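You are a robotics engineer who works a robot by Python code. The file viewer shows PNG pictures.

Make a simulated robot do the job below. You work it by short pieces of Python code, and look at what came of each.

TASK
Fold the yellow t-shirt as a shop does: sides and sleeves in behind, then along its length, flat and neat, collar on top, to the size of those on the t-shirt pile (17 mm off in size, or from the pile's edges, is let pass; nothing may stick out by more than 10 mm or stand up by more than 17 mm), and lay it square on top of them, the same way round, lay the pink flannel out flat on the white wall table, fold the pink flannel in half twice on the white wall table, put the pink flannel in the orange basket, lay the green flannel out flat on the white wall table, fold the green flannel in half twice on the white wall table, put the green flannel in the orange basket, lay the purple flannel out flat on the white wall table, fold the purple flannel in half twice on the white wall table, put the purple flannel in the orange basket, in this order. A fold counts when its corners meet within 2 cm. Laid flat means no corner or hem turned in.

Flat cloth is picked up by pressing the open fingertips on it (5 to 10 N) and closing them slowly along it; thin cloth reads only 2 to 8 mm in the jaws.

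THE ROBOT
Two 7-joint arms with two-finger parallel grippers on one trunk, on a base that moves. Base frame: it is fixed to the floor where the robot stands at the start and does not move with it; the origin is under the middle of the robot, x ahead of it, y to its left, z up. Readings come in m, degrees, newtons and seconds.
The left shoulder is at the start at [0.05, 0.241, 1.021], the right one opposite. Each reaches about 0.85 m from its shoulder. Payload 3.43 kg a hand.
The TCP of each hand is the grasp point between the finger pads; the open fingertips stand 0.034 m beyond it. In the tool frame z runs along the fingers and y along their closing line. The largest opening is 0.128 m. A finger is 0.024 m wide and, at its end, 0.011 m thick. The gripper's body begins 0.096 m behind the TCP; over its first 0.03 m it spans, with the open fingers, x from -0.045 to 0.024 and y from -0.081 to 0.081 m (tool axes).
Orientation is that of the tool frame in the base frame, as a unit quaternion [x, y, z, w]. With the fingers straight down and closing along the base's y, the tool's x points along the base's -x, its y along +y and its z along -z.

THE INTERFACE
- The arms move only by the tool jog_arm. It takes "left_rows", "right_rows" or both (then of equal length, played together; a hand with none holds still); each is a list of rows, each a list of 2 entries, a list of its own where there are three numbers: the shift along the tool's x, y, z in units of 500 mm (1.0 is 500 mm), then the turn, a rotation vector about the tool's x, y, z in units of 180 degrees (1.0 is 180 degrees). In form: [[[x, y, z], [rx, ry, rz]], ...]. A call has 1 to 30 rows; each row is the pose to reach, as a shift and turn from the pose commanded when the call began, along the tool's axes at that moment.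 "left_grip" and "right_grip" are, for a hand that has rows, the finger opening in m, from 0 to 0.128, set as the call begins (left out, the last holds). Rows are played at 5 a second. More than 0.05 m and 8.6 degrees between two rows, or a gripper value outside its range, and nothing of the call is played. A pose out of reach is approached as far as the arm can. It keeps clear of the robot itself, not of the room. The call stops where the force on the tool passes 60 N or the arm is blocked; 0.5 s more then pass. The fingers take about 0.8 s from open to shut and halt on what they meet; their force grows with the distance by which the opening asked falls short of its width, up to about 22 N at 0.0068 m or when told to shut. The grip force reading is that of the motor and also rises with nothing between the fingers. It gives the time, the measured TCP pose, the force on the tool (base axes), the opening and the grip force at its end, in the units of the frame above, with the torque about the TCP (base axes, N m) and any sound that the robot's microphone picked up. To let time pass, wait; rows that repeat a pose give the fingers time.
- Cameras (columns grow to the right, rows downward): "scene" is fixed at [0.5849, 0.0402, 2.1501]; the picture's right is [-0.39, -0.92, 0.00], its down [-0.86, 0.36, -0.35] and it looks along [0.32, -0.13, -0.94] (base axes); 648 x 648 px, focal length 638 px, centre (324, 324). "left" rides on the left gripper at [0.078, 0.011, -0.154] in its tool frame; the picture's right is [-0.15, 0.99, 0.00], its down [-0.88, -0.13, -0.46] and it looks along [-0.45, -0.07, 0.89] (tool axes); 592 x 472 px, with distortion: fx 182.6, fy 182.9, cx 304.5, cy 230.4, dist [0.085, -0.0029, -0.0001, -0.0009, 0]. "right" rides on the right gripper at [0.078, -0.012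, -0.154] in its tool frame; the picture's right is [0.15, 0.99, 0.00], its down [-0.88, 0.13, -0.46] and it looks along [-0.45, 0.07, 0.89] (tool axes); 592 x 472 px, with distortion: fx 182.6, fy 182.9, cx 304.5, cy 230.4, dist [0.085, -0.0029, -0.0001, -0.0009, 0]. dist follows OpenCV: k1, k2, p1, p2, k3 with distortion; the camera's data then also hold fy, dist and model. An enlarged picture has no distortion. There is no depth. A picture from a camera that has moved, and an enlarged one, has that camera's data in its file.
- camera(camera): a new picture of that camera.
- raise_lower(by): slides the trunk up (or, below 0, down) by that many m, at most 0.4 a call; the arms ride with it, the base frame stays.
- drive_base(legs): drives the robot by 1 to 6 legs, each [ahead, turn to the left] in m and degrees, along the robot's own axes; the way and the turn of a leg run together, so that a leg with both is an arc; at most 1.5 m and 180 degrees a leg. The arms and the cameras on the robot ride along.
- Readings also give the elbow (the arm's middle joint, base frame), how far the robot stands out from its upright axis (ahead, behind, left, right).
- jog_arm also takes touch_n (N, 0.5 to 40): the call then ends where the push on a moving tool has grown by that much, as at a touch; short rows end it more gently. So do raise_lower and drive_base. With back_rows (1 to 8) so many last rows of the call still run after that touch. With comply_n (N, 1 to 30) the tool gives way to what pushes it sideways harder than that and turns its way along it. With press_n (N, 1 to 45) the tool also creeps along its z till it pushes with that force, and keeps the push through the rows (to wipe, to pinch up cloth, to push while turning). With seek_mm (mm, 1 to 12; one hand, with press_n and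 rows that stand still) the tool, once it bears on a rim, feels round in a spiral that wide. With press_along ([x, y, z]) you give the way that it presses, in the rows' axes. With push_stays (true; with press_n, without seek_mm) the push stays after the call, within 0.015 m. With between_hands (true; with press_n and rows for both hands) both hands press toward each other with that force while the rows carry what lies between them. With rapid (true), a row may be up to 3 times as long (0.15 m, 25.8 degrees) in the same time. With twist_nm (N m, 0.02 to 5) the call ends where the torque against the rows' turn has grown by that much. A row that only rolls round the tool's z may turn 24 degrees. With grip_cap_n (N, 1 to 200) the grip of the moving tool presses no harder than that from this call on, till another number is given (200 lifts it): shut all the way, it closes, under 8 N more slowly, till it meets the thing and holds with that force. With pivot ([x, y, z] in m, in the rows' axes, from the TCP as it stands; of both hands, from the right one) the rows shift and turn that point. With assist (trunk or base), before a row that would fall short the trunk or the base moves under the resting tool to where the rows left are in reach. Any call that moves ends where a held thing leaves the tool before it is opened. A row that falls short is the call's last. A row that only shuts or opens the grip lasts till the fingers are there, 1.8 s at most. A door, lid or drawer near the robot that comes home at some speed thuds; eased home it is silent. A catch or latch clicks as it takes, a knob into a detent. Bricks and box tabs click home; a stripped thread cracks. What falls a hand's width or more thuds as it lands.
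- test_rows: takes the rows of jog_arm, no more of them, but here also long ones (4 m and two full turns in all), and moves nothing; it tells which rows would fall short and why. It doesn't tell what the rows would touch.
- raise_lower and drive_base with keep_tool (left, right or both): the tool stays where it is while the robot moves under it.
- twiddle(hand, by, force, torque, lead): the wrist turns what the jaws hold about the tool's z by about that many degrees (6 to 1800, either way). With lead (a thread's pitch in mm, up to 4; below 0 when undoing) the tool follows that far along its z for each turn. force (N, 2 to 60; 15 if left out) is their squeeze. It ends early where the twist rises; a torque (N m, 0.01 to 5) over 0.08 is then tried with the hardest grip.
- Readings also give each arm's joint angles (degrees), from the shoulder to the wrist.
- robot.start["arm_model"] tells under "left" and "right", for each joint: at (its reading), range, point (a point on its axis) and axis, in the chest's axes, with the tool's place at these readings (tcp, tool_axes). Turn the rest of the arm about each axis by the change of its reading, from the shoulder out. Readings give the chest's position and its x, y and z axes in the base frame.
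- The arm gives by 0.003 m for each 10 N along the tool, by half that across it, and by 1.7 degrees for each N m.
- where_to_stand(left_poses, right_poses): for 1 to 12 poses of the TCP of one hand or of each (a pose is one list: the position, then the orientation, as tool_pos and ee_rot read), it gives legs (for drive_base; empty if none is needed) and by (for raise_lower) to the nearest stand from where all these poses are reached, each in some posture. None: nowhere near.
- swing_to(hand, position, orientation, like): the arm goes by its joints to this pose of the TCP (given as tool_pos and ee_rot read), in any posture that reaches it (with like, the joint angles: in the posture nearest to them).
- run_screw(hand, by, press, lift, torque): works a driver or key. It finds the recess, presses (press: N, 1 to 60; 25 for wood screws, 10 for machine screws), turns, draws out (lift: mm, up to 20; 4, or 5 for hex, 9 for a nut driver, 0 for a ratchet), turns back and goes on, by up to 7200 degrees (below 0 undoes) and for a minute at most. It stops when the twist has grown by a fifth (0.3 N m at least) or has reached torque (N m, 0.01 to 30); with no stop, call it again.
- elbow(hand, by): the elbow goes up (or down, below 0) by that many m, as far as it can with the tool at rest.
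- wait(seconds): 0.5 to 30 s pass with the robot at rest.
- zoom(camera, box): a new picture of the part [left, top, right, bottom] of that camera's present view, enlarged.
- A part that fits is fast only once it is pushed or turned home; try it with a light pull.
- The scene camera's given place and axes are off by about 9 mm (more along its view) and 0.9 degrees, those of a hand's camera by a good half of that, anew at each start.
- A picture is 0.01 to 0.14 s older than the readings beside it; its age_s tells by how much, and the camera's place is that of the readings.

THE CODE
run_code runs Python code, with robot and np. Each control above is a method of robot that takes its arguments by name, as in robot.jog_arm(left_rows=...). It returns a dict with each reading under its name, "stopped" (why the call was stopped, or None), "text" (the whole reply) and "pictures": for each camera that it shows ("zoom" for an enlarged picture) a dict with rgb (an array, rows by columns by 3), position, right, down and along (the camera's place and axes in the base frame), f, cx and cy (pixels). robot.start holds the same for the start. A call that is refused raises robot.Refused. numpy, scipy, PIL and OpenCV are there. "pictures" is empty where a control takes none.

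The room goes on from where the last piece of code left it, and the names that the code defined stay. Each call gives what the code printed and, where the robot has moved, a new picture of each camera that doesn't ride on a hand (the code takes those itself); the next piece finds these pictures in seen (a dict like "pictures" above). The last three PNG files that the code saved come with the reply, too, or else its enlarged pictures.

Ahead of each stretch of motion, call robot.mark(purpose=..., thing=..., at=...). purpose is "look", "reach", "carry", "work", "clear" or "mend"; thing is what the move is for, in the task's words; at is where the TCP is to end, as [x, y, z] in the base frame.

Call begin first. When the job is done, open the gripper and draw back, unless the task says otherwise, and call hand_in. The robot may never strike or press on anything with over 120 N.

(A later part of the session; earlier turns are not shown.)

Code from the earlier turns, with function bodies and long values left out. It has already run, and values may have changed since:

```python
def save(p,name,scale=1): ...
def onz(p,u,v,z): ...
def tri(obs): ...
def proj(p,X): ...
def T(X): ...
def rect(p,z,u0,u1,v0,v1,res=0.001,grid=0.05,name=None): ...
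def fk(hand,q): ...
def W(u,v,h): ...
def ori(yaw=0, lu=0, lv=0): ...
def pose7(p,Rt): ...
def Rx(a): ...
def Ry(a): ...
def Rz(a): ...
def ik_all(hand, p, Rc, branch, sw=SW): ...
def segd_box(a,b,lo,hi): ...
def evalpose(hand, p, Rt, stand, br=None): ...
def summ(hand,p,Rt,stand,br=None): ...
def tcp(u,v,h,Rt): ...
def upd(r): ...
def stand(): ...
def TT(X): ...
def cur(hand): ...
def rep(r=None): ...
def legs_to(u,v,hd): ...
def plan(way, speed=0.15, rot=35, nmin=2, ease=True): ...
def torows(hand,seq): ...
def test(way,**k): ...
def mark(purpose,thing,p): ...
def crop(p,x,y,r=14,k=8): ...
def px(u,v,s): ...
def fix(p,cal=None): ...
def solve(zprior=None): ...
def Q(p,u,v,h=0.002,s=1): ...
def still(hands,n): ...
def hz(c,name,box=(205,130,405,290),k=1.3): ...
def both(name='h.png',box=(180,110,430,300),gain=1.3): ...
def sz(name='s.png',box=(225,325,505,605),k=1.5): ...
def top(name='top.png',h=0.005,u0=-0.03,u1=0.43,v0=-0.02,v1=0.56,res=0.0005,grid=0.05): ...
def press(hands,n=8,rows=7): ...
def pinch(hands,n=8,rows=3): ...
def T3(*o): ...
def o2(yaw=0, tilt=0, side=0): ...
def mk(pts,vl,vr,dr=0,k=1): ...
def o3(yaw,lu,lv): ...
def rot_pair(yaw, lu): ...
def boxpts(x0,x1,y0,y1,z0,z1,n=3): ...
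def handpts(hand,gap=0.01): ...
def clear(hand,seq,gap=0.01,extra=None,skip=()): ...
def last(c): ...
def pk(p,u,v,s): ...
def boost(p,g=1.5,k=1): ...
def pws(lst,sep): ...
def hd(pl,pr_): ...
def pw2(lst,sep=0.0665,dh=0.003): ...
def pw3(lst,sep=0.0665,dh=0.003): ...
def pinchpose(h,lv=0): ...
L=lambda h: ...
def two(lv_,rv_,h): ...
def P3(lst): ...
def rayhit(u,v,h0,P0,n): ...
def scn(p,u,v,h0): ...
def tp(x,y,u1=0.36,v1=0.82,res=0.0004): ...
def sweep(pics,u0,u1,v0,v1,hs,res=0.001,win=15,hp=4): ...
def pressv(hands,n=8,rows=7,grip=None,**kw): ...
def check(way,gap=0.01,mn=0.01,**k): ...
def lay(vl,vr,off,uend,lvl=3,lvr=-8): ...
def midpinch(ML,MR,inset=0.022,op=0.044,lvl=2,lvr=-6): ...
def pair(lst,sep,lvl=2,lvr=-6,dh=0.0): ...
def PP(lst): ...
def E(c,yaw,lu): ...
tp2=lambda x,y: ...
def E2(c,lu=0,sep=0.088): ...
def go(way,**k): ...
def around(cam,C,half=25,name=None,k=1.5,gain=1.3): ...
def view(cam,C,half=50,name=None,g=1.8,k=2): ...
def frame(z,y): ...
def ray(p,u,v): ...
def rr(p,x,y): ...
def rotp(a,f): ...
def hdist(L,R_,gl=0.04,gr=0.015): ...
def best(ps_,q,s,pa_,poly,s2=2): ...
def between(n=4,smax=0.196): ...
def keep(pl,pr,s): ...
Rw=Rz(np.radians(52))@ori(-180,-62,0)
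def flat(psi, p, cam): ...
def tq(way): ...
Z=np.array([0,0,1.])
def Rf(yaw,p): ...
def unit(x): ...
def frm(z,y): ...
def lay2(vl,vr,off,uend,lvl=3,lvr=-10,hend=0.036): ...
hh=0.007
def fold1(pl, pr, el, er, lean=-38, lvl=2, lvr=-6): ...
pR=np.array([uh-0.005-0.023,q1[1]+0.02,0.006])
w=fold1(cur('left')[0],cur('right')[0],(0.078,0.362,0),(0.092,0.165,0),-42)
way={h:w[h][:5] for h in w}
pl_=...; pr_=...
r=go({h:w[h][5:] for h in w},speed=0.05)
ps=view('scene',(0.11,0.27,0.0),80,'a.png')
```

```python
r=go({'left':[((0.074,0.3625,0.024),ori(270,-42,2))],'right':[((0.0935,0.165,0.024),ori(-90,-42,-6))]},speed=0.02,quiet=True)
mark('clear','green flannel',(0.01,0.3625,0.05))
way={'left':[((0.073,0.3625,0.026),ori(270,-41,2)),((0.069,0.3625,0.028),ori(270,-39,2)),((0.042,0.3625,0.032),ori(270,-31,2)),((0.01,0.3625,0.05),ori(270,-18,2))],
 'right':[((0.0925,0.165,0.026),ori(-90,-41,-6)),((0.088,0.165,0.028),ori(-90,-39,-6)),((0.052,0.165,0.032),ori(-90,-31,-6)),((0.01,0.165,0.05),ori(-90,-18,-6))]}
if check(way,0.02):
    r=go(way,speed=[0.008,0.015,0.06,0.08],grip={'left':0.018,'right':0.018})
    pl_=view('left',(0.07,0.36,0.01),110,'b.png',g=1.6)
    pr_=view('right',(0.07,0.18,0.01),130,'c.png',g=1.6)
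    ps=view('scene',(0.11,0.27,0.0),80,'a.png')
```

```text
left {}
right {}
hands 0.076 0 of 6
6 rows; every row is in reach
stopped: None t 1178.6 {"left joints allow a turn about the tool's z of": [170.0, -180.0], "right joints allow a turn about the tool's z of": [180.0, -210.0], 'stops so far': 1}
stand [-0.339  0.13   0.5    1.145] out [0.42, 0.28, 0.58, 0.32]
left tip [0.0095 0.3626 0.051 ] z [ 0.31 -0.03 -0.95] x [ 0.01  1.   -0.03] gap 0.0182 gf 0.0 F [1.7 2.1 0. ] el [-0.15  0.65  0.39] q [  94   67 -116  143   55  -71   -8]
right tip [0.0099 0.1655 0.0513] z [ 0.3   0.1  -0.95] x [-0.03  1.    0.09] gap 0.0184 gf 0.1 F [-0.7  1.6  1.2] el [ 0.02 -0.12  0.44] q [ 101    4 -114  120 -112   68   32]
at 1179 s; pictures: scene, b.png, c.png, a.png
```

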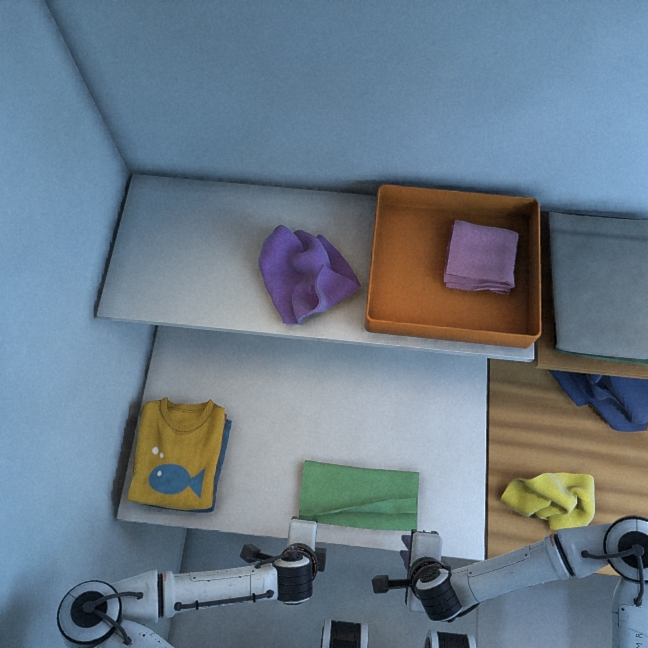

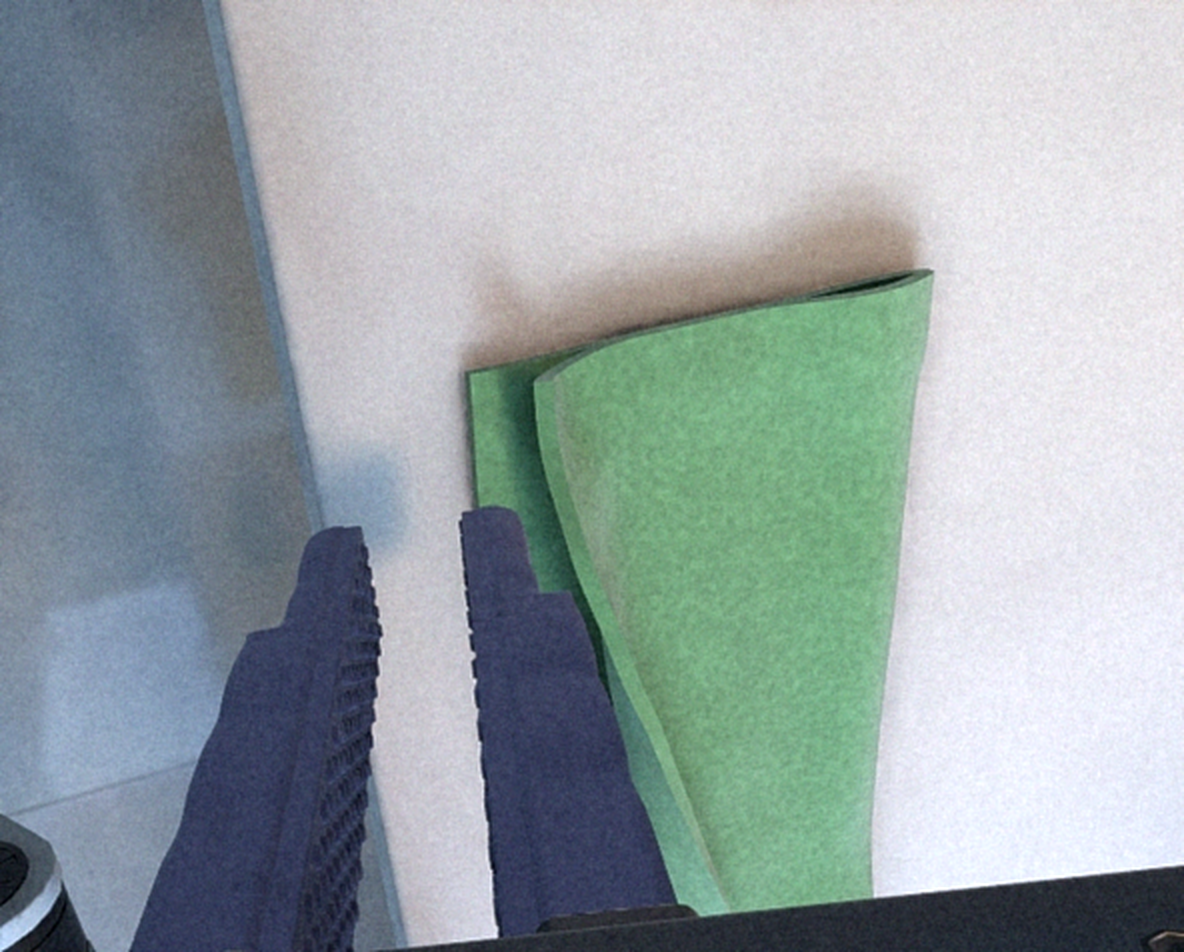

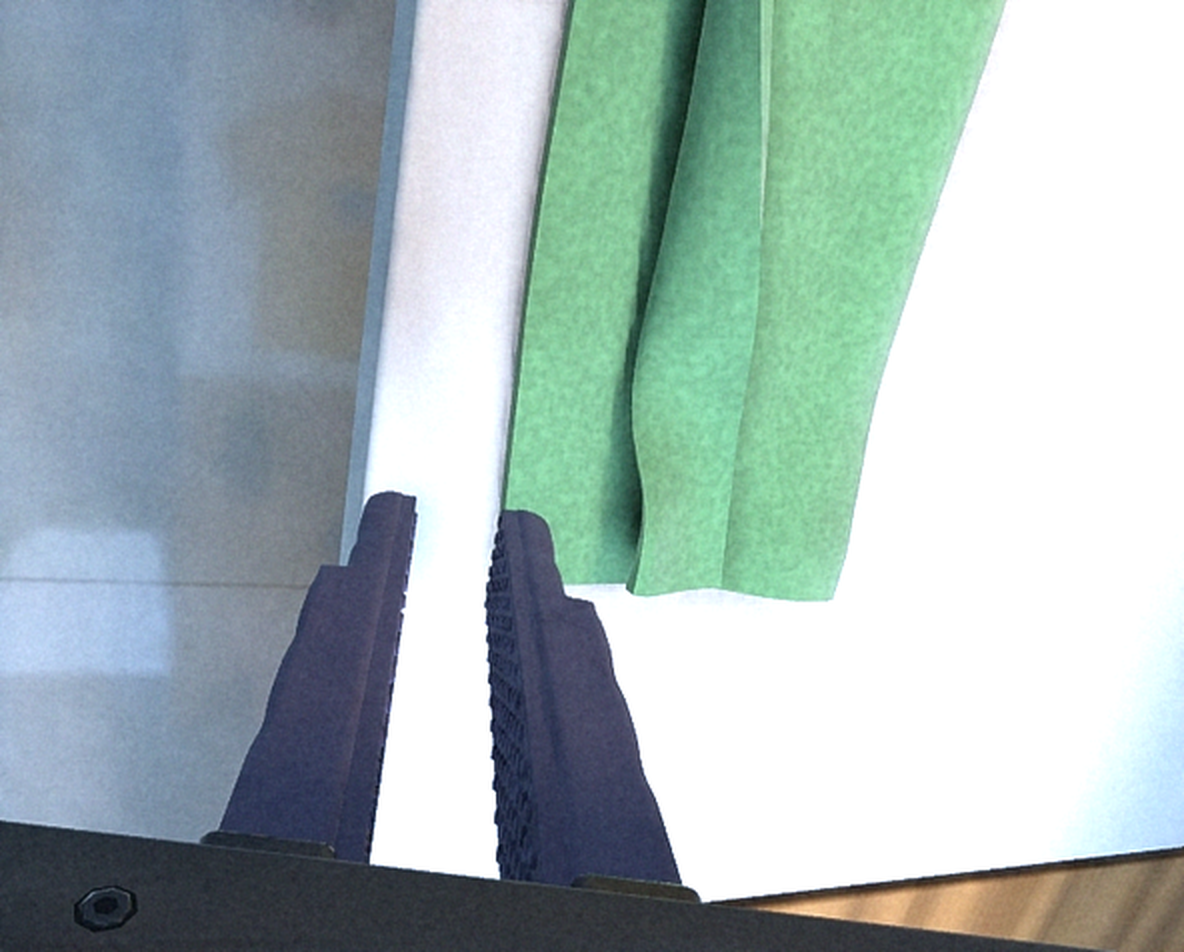

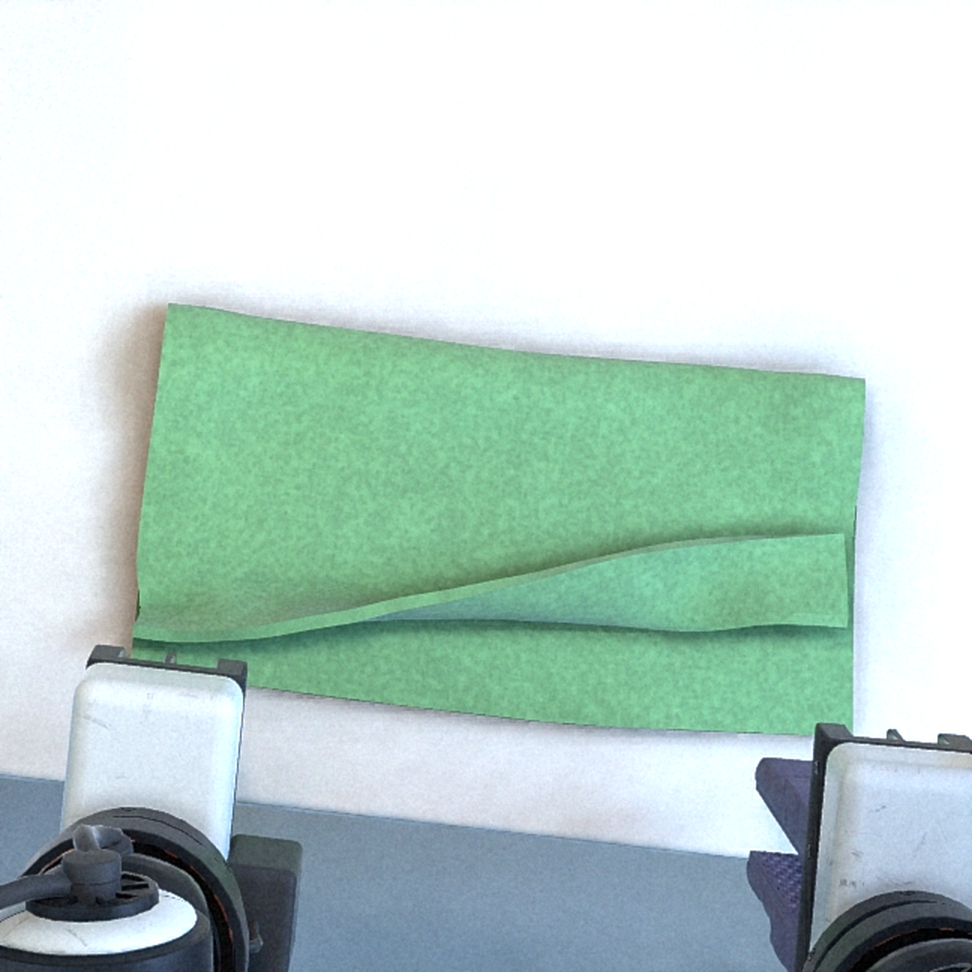

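```python
print('R corner',T3(pk(pr_,722,587,2),pk(ps,843,533,1.5)),'R root',T3(pk(pr_,635,595,2),pk(ps,847,627,1.5)))
print('L corner',T3(pk(pl_,542,380,2),pk(ps,135,632,1.5)))
def hit(p1,pts1,p2,pts2,s1=1.5,s2=2):
    P2=np.array(pts2,float);t=np.linspace(0,len(P2)-1,80);P2=np.column_stack([np.interp(t,np.arange(len(P2)),P2[:,k]) for k in(0,1)])
    for x,y in pts1:
        b=min((T3(pk(p1,x,y,s1),pk(p2,a,c,s2)) for a,c in P2),key=lambda o:o[1][0]);print((x,y),b)
hit(ps,[(660,545),(560,565),(760,536)],pr_,[(765,0),(765,200),(757,320),(740,400),(722,585)])
hit(ps,[(230,636),(330,615),(430,594)],pl_,[(542,380),(552,470),(590,590),(640,700),(725,910)])
```

```text
R corner (array([0.1067, 0.15  , 0.0264]), [0.0003, 0.0003]) R root (array([0.0758, 0.1474, 0.0285]), [0.0004, 0.0004])
L corner (array([0.0496, 0.3877, 0.0214]), [0.0007, 0.0007])
(660, 545) (array([0.0961, 0.212 , 0.0255]), [0.0003, 0.0003])
(560, 565) (array([0.0852, 0.2456, 0.0331]), [0.0001, 0.0001])
(760, 536) (array([0.1027, 0.1773, 0.0248]), [0.0005, 0.0005])
(230, 636) (array([0.0503, 0.3546, 0.0317]), [0.0001, 0.0001])
(330, 615) (array([0.0613, 0.3217, 0.0259]), [0.0001, 0.0001])
(430, 594) (array([0.0712, 0.2885, 0.0295]), [0.0001, 0.0001])
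at 1179 s; pictures: none, as the robot has not moved
```

```python
mark('mend','green flannel',(0.064,0.14,0.016))
w1={'left':[((0.05,0.366,0.058),ori(270,-6,10)),((0.082,0.37,0.045),ori(270,0,15)),((0.083,0.37,0.0185),ori(270,0,15)),((0.056,0.37,0.0175),ori(270,0,15)),((0.055,0.37,0.014),ori(270,0,15))],
    'right':[((0.05,0.22,0.06),ori(-90,-6,-14)),((0.10,0.275,0.047),ori(-90,0,-22)),((0.101,0.278,0.0195),ori(-90,0,-22)),((0.07,0.278,0.019),ori(-90,0,-22)),((0.062,0.272,0.0185),ori(-90,0,-22))]}
w2={'right':[((0.062,0.24,0.0175),ori(-90,0,-16)),((0.064,0.19,0.016),ori(-90,0,-8)),((0.065,0.152,0.015),ori(-90,0,-4))]}
if check({'left':w1['left']+[w1['left'][-1]]*3,'right':w1['right']+w2['right']},0.0):
    r=go(w1,speed=[0.12,0.1,0.06,0.04,0.03],grip={'left':0.0,'right':0.0})
    ps=view('scene',(0.11,0.27,0.0),80,'b.png')
    r=go(w2,speed=0.05)
    pr_=view('right',(0.07,0.2,0.01),130,'c.png',g=1.6)
    ps=view('scene',(0.11,0.27,0.0),80,'a.png')
```

```text
left {}
right {}
hands 0.069 7 of 14
14 rows; every row is in reach
stopped: None t 1182.4 {"left joints allow a turn about the tool's z of": [120.0, -210.0], "right joints allow a turn about the tool's z of": [180.0, -160.0], 'stops so far': 1}
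stand [-0.339  0.13   0.5    1.145] out [0.47, 0.28, 0.58, 0.3]
left tip [0.0554 0.37   0.0138] z [ 0.   -0.26 -0.97] x [-0.    0.97 -0.26] gap 0.0 gf 16.7 F [3.8 1.4 5.1] el [-0.14  0.64  0.38] q [  91   64 -113  113   92  -58  -45]
right tip [0.0624 0.2718 0.0186] z [ 0.    0.38 -0.93] x [-0.    0.93  0.38] gap 0.0 gf 15.9 F [-0.5  1.5  0.7] el [ 0.02 -0.11  0.36] q [  86    4 -107   89  -92   50   -5]
stopped: None t 1185.5 {"right joints allow a turn about the tool's z of": [180.0, -160.0], 'stops so far': 1}
stand [-0.339  0.13   0.5    1.142] out [0.47, 0.28, 0.58, 0.34]
left tip [0.0555 0.3699 0.014 ] z [ 0.   -0.26 -0.97] x [-0.    0.97 -0.26] gap 0.0 gf 16.6 F [2.7 2.2 3.7] el [-0.14  0.64  0.38] q [  91   64 -113  114   93  -59  -45]
right tip [0.0652 0.1517 0.0145] z [ 0.    0.07 -1.  ] x [0.   1.   0.07] gap 0.0 gf 16.3 F [0.6 2.5 1. ] el [ 0.02 -0.14  0.4 ] q [  94   10 -113   96  -88   63   -5]
at 1186 s; pictures: scene, b.png, c.png, a.png
```

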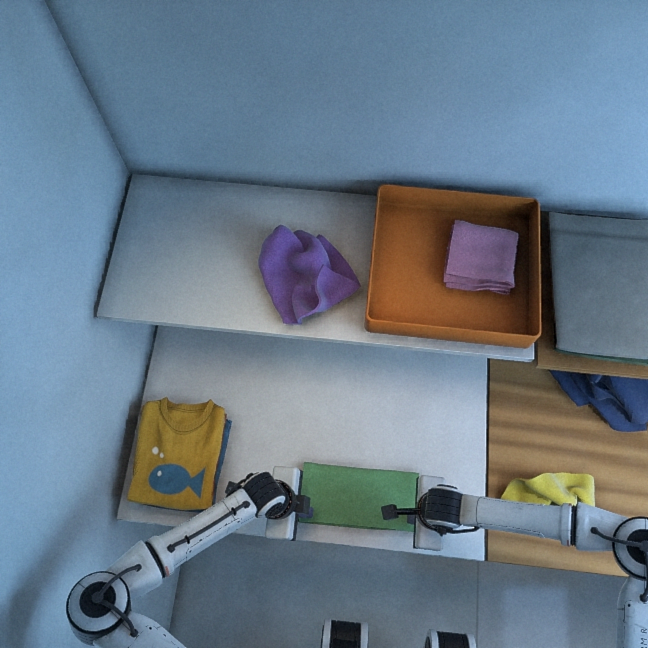

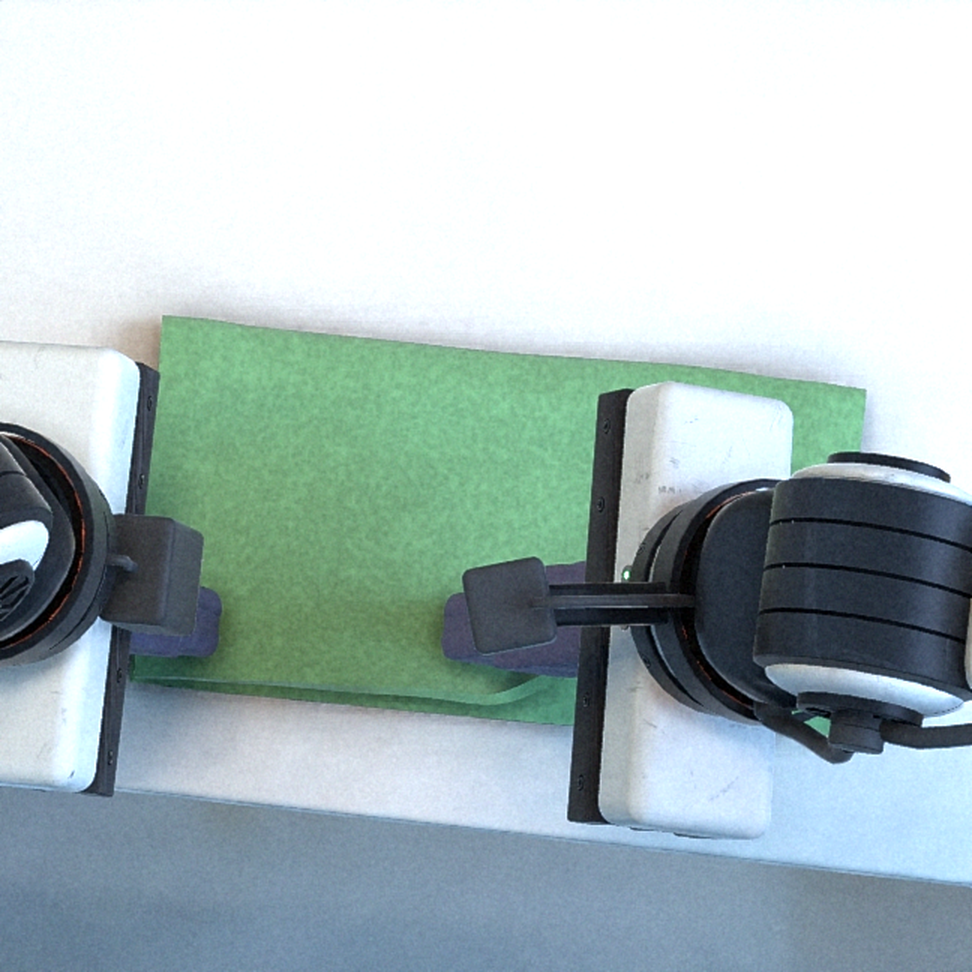

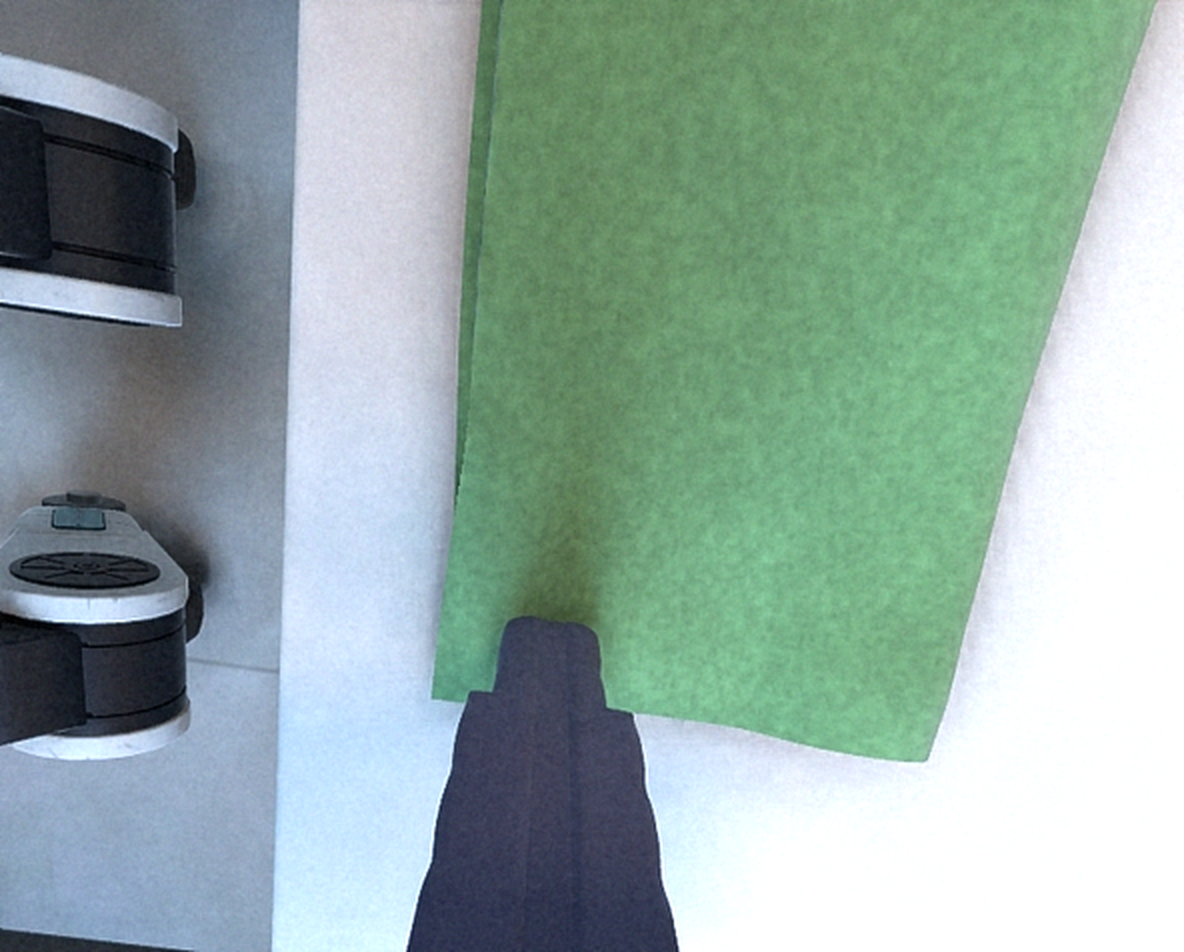

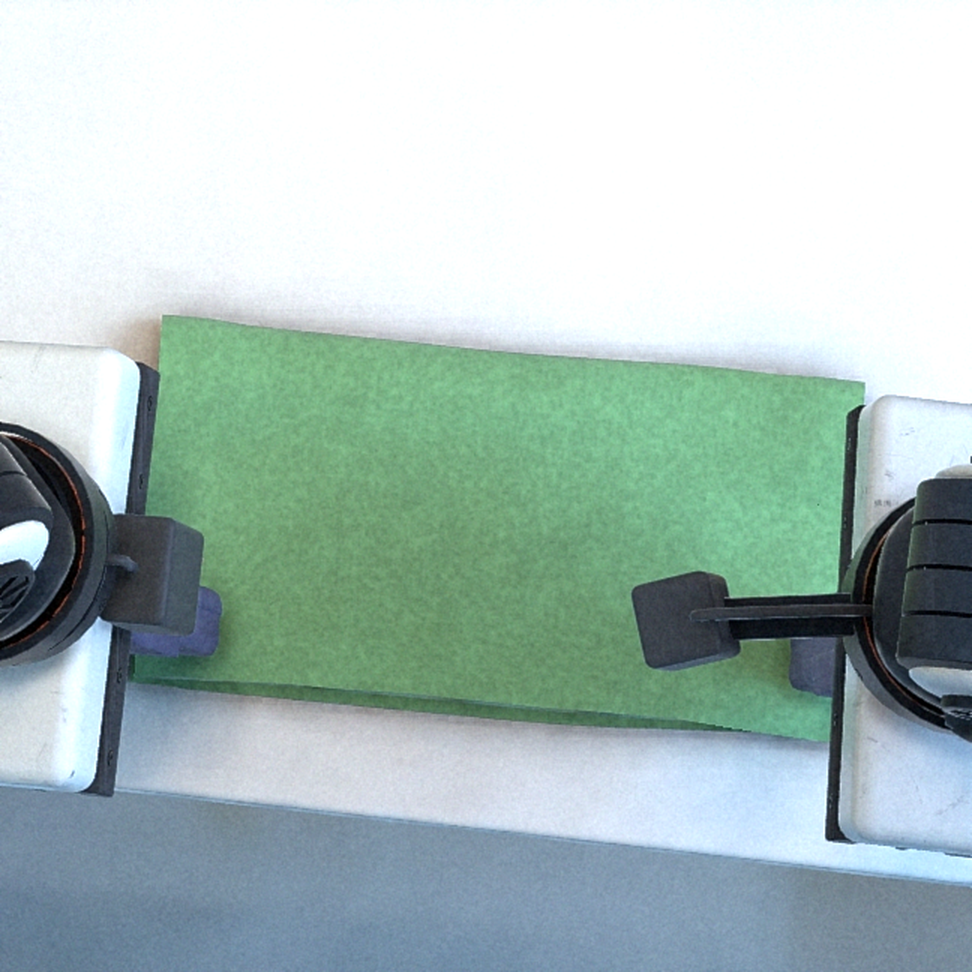

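```python
mark('clear','green flannel',(0.098,0.365,0.05))
Rg2=ori(180,0,1)
way={'left':[((0.056,0.371,0.035),ori(268,0,14)),((0.075,0.372,0.055),ori(225,0,7)),((0.098,0.366,0.05),Rg2)],
     'right':[((0.064,0.15,0.036),ori(-90,0,-6)),((0.025,0.115,0.06),Rz(np.radians(72))@ori(-180,-35,0)),((-0.025,0.08,0.045),Rw)]}
if check(way,0.044):
    r=go(way,grip={'left':0.046,'right':0.06},rot=45)
    r=upd(robot.wait(seconds=1.0))
    pl_=view('left',(0.09,0.37,0.005),80,'b.png')
    pr_=view('right',(0.09,0.22,0.005),110,'c.png')
    ps=view('scene',(0.11,0.27,0.0),80,'a.png')
```

```text
left {}
right {}
hands 0.131 0 of 16
16 rows; every row is in reach
stopped: None t 1189.4 {"left joints allow a turn about the tool's z of": [40.0, -290.0], "right joints allow a turn about the tool's z of": [180.0, -50.0], 'stops so far': 1}
stand [-0.339  0.13   0.5    1.146] out [0.54, 0.28, 0.54, 0.55]
left tip [0.0974 0.3661 0.0491] z [ 0.   -0.01 -1.  ] x [1. 0. 0.] gap 0.0457 gf 0.0 F [2.5 1.3 3.6] el [-0.08  0.6   0.4 ] q [  96   50 -111  108   90  -73 -124]
right tip [-0.0243  0.0804  0.046 ] z [ 0.54  0.7  -0.47] x [0.29 0.38 0.88] gap 0.0598 gf 0.1 F [-1.3  1.3  2.1] el [-0.35 -0.35  0.2 ] q [ -23   52  -33  140 -163   27    8]
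at 1190 s; pictures: scene, b.png, c.png, a.png
```

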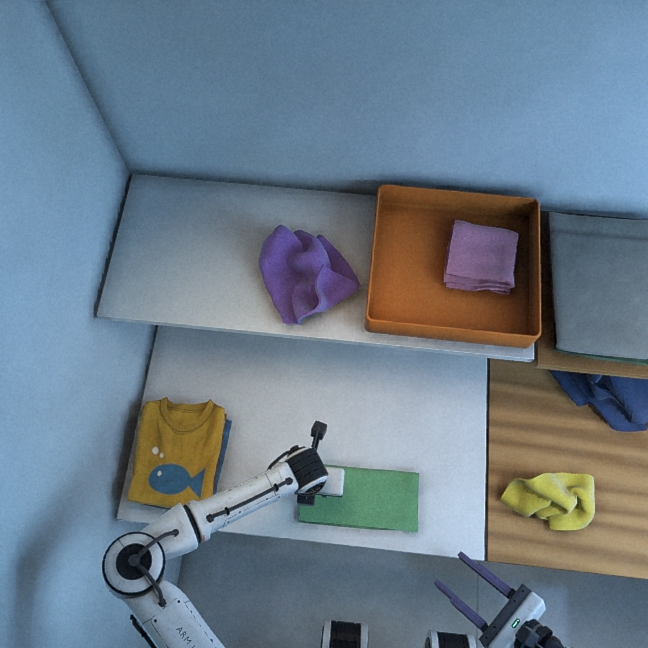

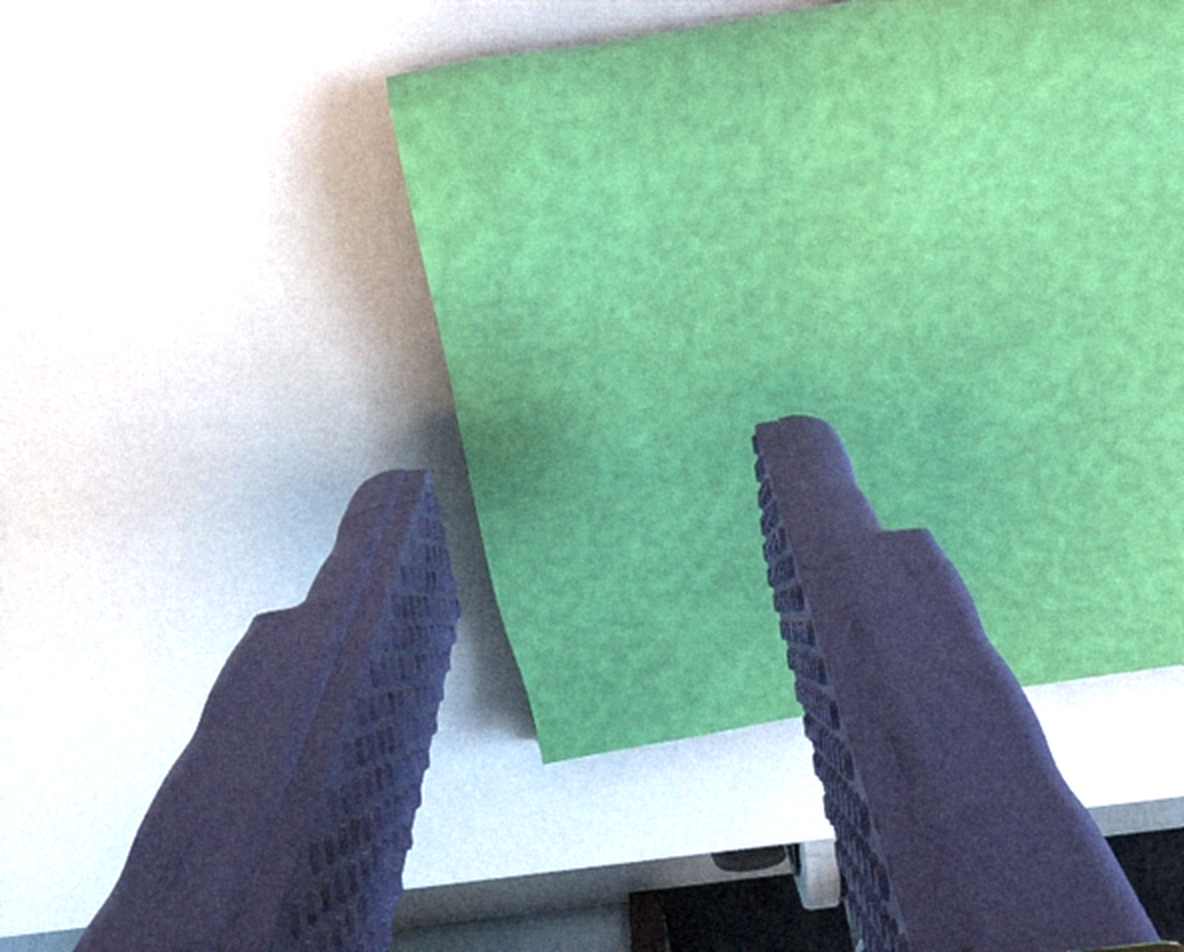

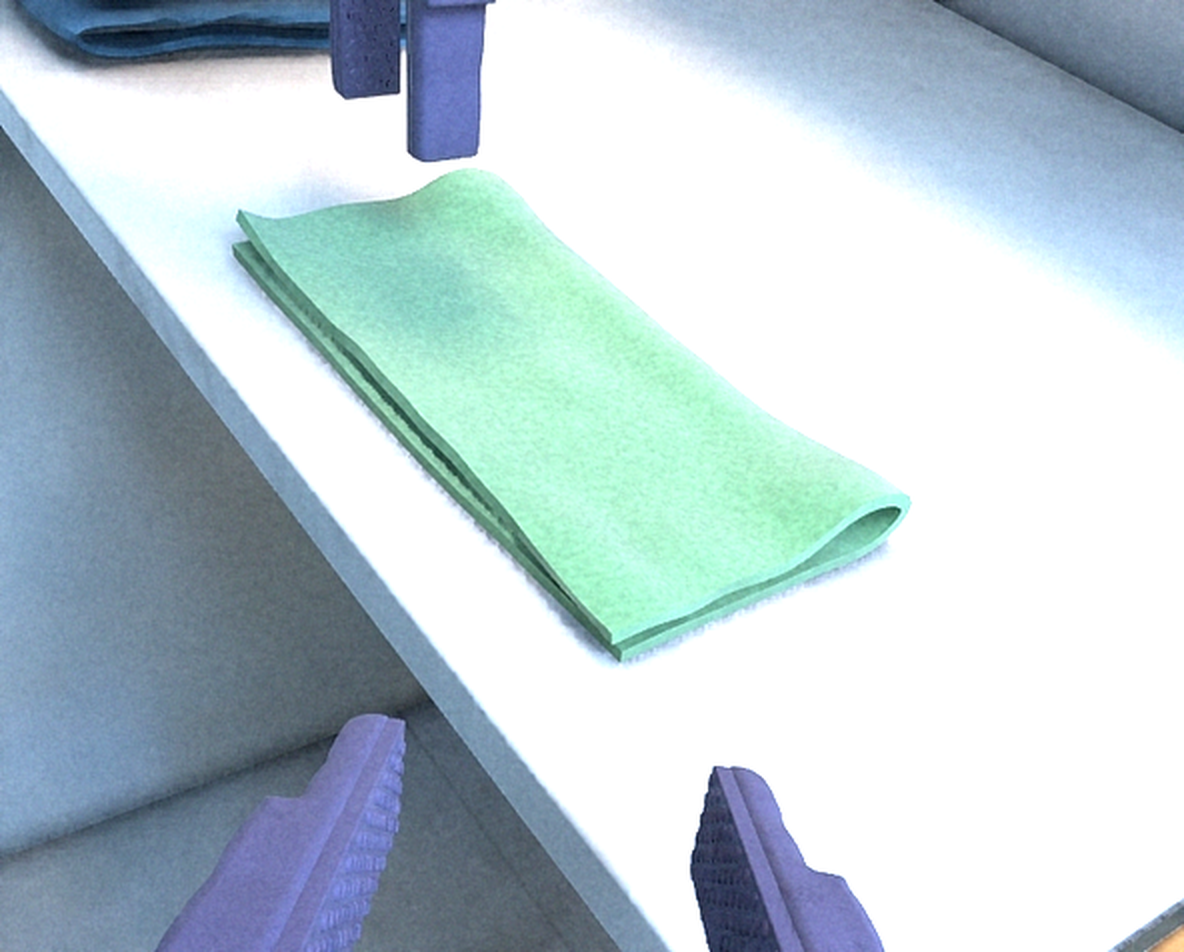

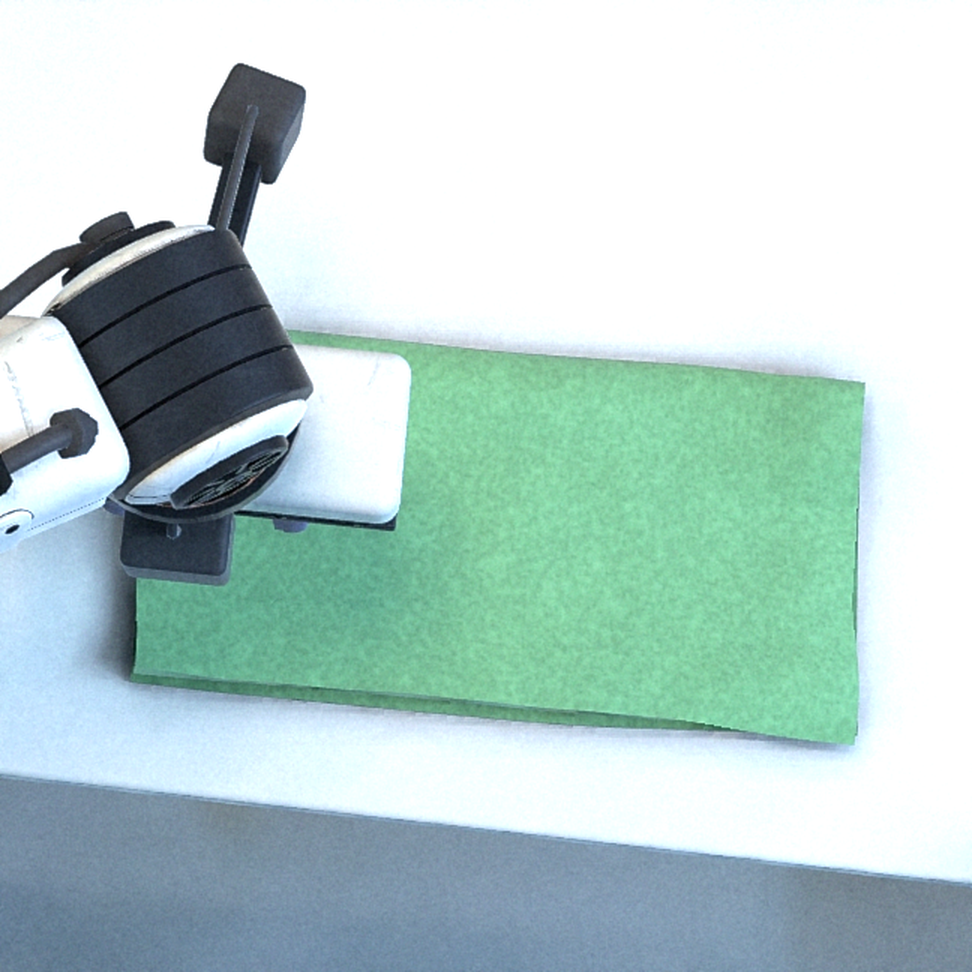

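```python
qs=[Q(pl_,x,y,0.012,2) for x,y in[(388,77),(430,290),(462,440),(490,580),(543,763)]];print(np.array(qs))
ve=np.interp(0.098,[q[0] for q in qs][::-1],[q[1] for q in qs][::-1]);print(ve)
pL=np.array([0.098,ve-0.006-0.022,0.011])
mark('work','green flannel',tuple(pL))
r=go({'left':[(pL+0.02*Z,ori(180,0,0.5)),(pL+0.005*Z,ori(180,0,0.5))]},speed=0.06,grip={'left':0.044},quiet=True)
press(['left'],8,7);r=pinch(['left'],8,3)
pl_=view('left',tuple(pL),70,'b.png')
pr_=view('right',(0.09,0.25,0.005),90,'c.png')
ps=view('scene',(0.11,0.27,0.0),80,'a.png')
```

```text
[[0.1595 0.3914 0.012 ]
 [0.1274 0.3914 0.012 ]
 [0.1018 0.3909 0.012 ]
 [0.0755 0.3908 0.012 ]
 [0.0364 0.3875 0.012 ]]
0.3909301057753873
stopped: None t 1193.4 {'left_mean force': [3.17, 1.41, 4.3], 'right_mean force': [-1.72, 1.31, 3.16], "left joints allow a turn about the tool's z of": [40.0, -290.0], 'stops so far': 1}
stand [-0.339  0.13   0.5    1.143] out [0.54, 0.28, 0.53, 0.55]
left tip [0.0982 0.3625 0.0101] z [ 0.   -0.01 -1.  ] x [1. 0. 0.] gap 0.0428 gf 0.4 F [1.3 2.9 6.8] el [-0.07  0.59  0.39] q [  93   48 -114  105   87  -68 -123]
right tip [-0.0251  0.0803  0.0459] z [ 0.54  0.7  -0.47] x [0.29 0.37 0.88] gap 0.0598 gf 0.1 F [-2.3  0.6  3.4] el [-0.35 -0.35  0.2 ] q [ -23   52  -33  141 -163   28    8]
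stopped: None t 1195.3 {'left_mean force': [3.44, 1.38, 8.26], 'right_mean force': [-2.67, 2.07, 2.67], "left joints allow a turn about the tool's z of": [40.0, -290.0], 'stops so far': 1}
stand [-0.339  0.13   0.5    1.143] out [0.54, 0.28, 0.53, 0.55]
left tip [0.0989 0.3624 0.0114] z [ 0.   -0.01 -1.  ] x [ 1. -0.  0.] gap 0.0088 gf 22.1 F [3.6 3.4 7.8] el [-0.07  0.59  0.39] q [  93   48 -114  105   87  -68 -123]
right tip [-0.0251  0.0803  0.0459] z [ 0.54  0.7  -0.47] x [0.29 0.37 0.88] gap 0.0598 gf 0.1 F [-2.8  0.6  3.2] el [-0.35 -0.35  0.2 ] q [ -23   52  -33  141 -163   28    8]
at 1195 s; pictures: scene, b.png, c.png, a.png
```

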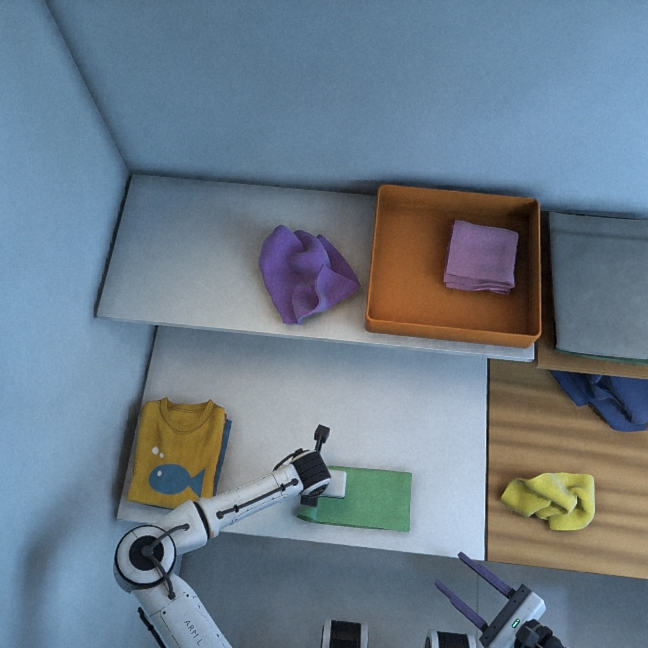

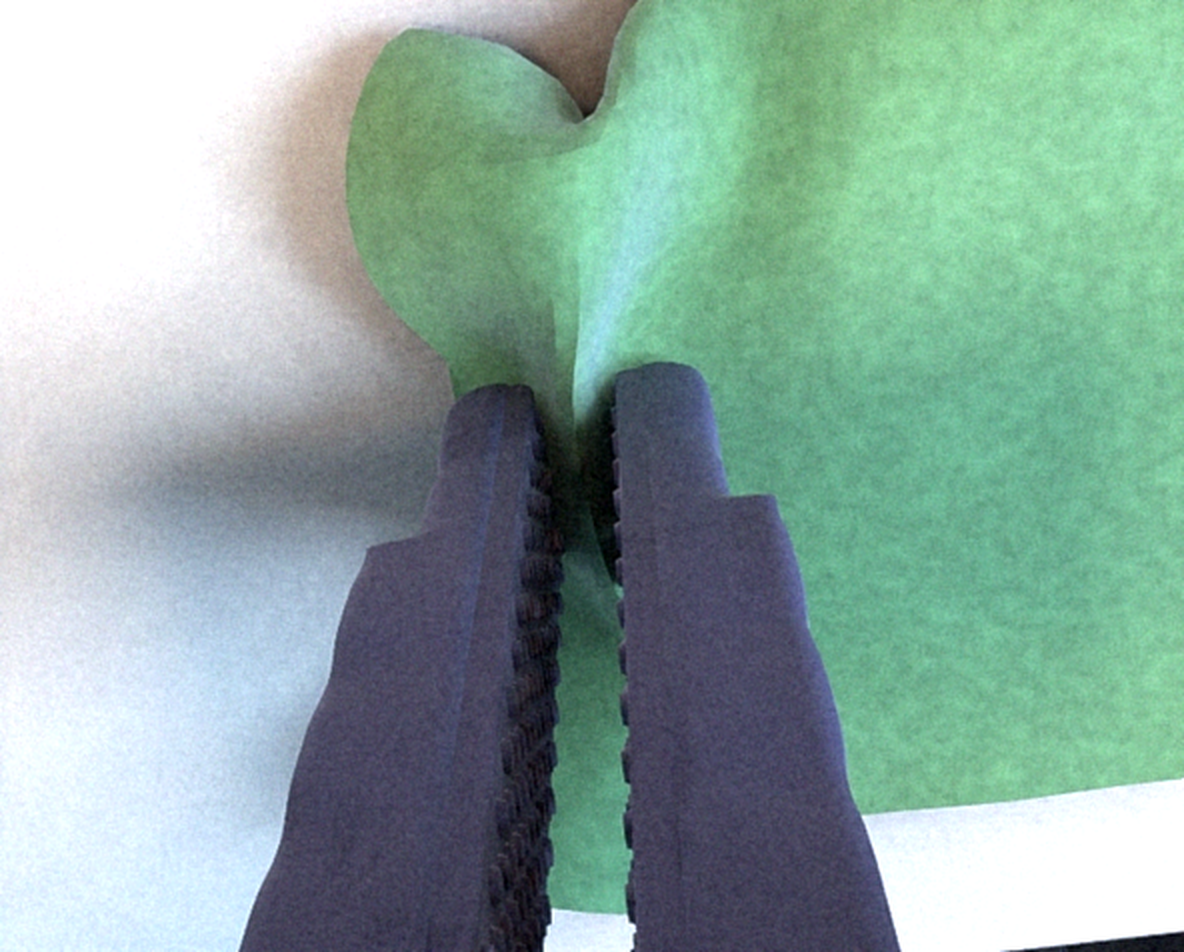

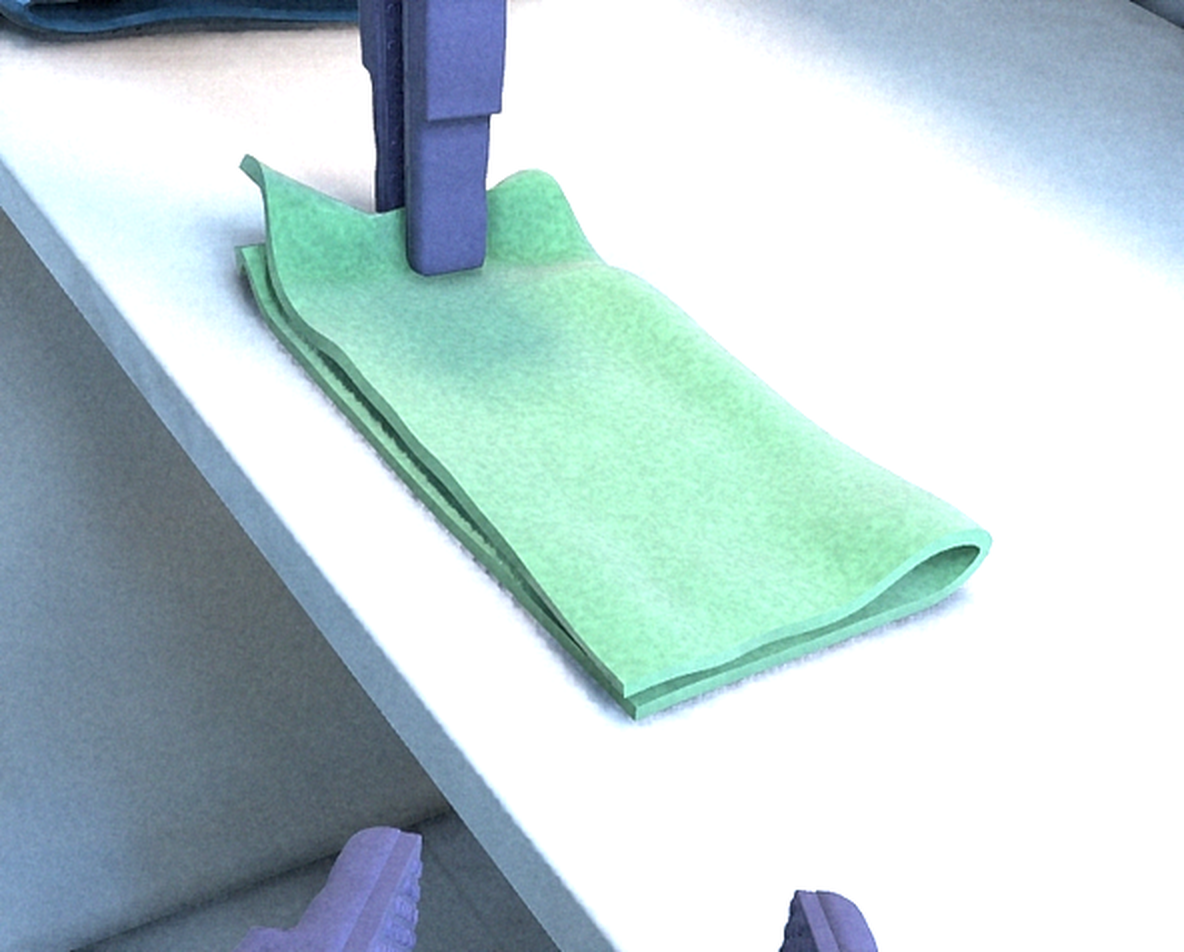

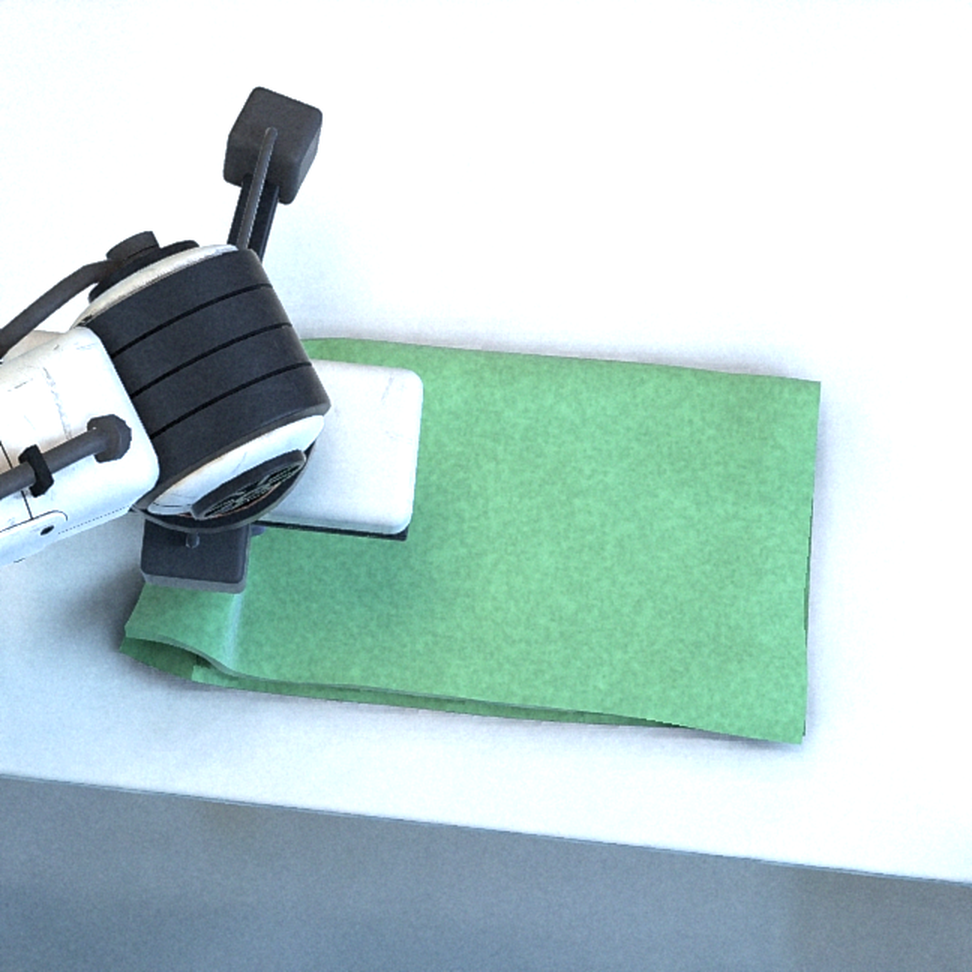

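```python
vR=Q(ps,809,580,0.008,1.5)[1];print(vR,Q(ps,802,743,0.012,1.5),Q(ps,820,382,0.012,1.5))
def fold2(p,vend,uend=None):
    u=p[0];uend=u if uend is None else uend;d=p[1]-vend
    return {'left':[((u+(uend-u)*s,p[1]-d*s,h),ori(180,0,lv)) for s,h,lv in[(0.045,0.04,1),(0.23,0.072,-4),(0.48,0.086,-16),(0.71,0.076,-29),(0.85,0.058,-37),(0.95,0.043,-39),(1,0.033,-39)]]}
vend=vR+0.0525
way=fold2(cur('left')[0],vend)
mark('work','green flannel',(0.099,vend,0.033))
if check(way,0.009):
    r=go(way,speed=0.085)
    pr_=view('right',(0.09,0.21,0.03),80,'c.png')
    pl_=view('left',(0.1,0.21,0.03),90,'b.png')
    ps=view('scene',(0.10,0.23,0.005),55,'a.png')
```

```text
0.1582949882228577 [0.0377 0.1581 0.012 ] [0.1589 0.1588 0.012 ]
left {}
hands 0.067 10 of 11
11 rows; every row is in reach
stopped: None t 1198.9 {"left joints allow a turn about the tool's z of": [60.0, -270.0], 'stops so far': 1}
stand [-0.339  0.13   0.5    1.145] out [0.54, 0.28, 0.3, 0.55]
left tip [0.0988 0.2116 0.031 ] z [-0.    0.63 -0.78] x [ 1.  0. -0.] gap 0.0077 gf 19.6 F [1.  3.  6.2] el [0.01 0.3  0.37] q [  89  -11 -119   67   92 -101 -103]
right tip [-0.0249  0.0803  0.0459] z [ 0.54  0.69 -0.48] x [0.29 0.37 0.88] gap 0.0598 gf 0.0 F [-1.5  1.5  0.6] el [-0.35 -0.35  0.2 ] q [ -23   52  -33  141 -163   28    8]
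at 1199 s; pictures: scene, c.png, b.png, a.png
```

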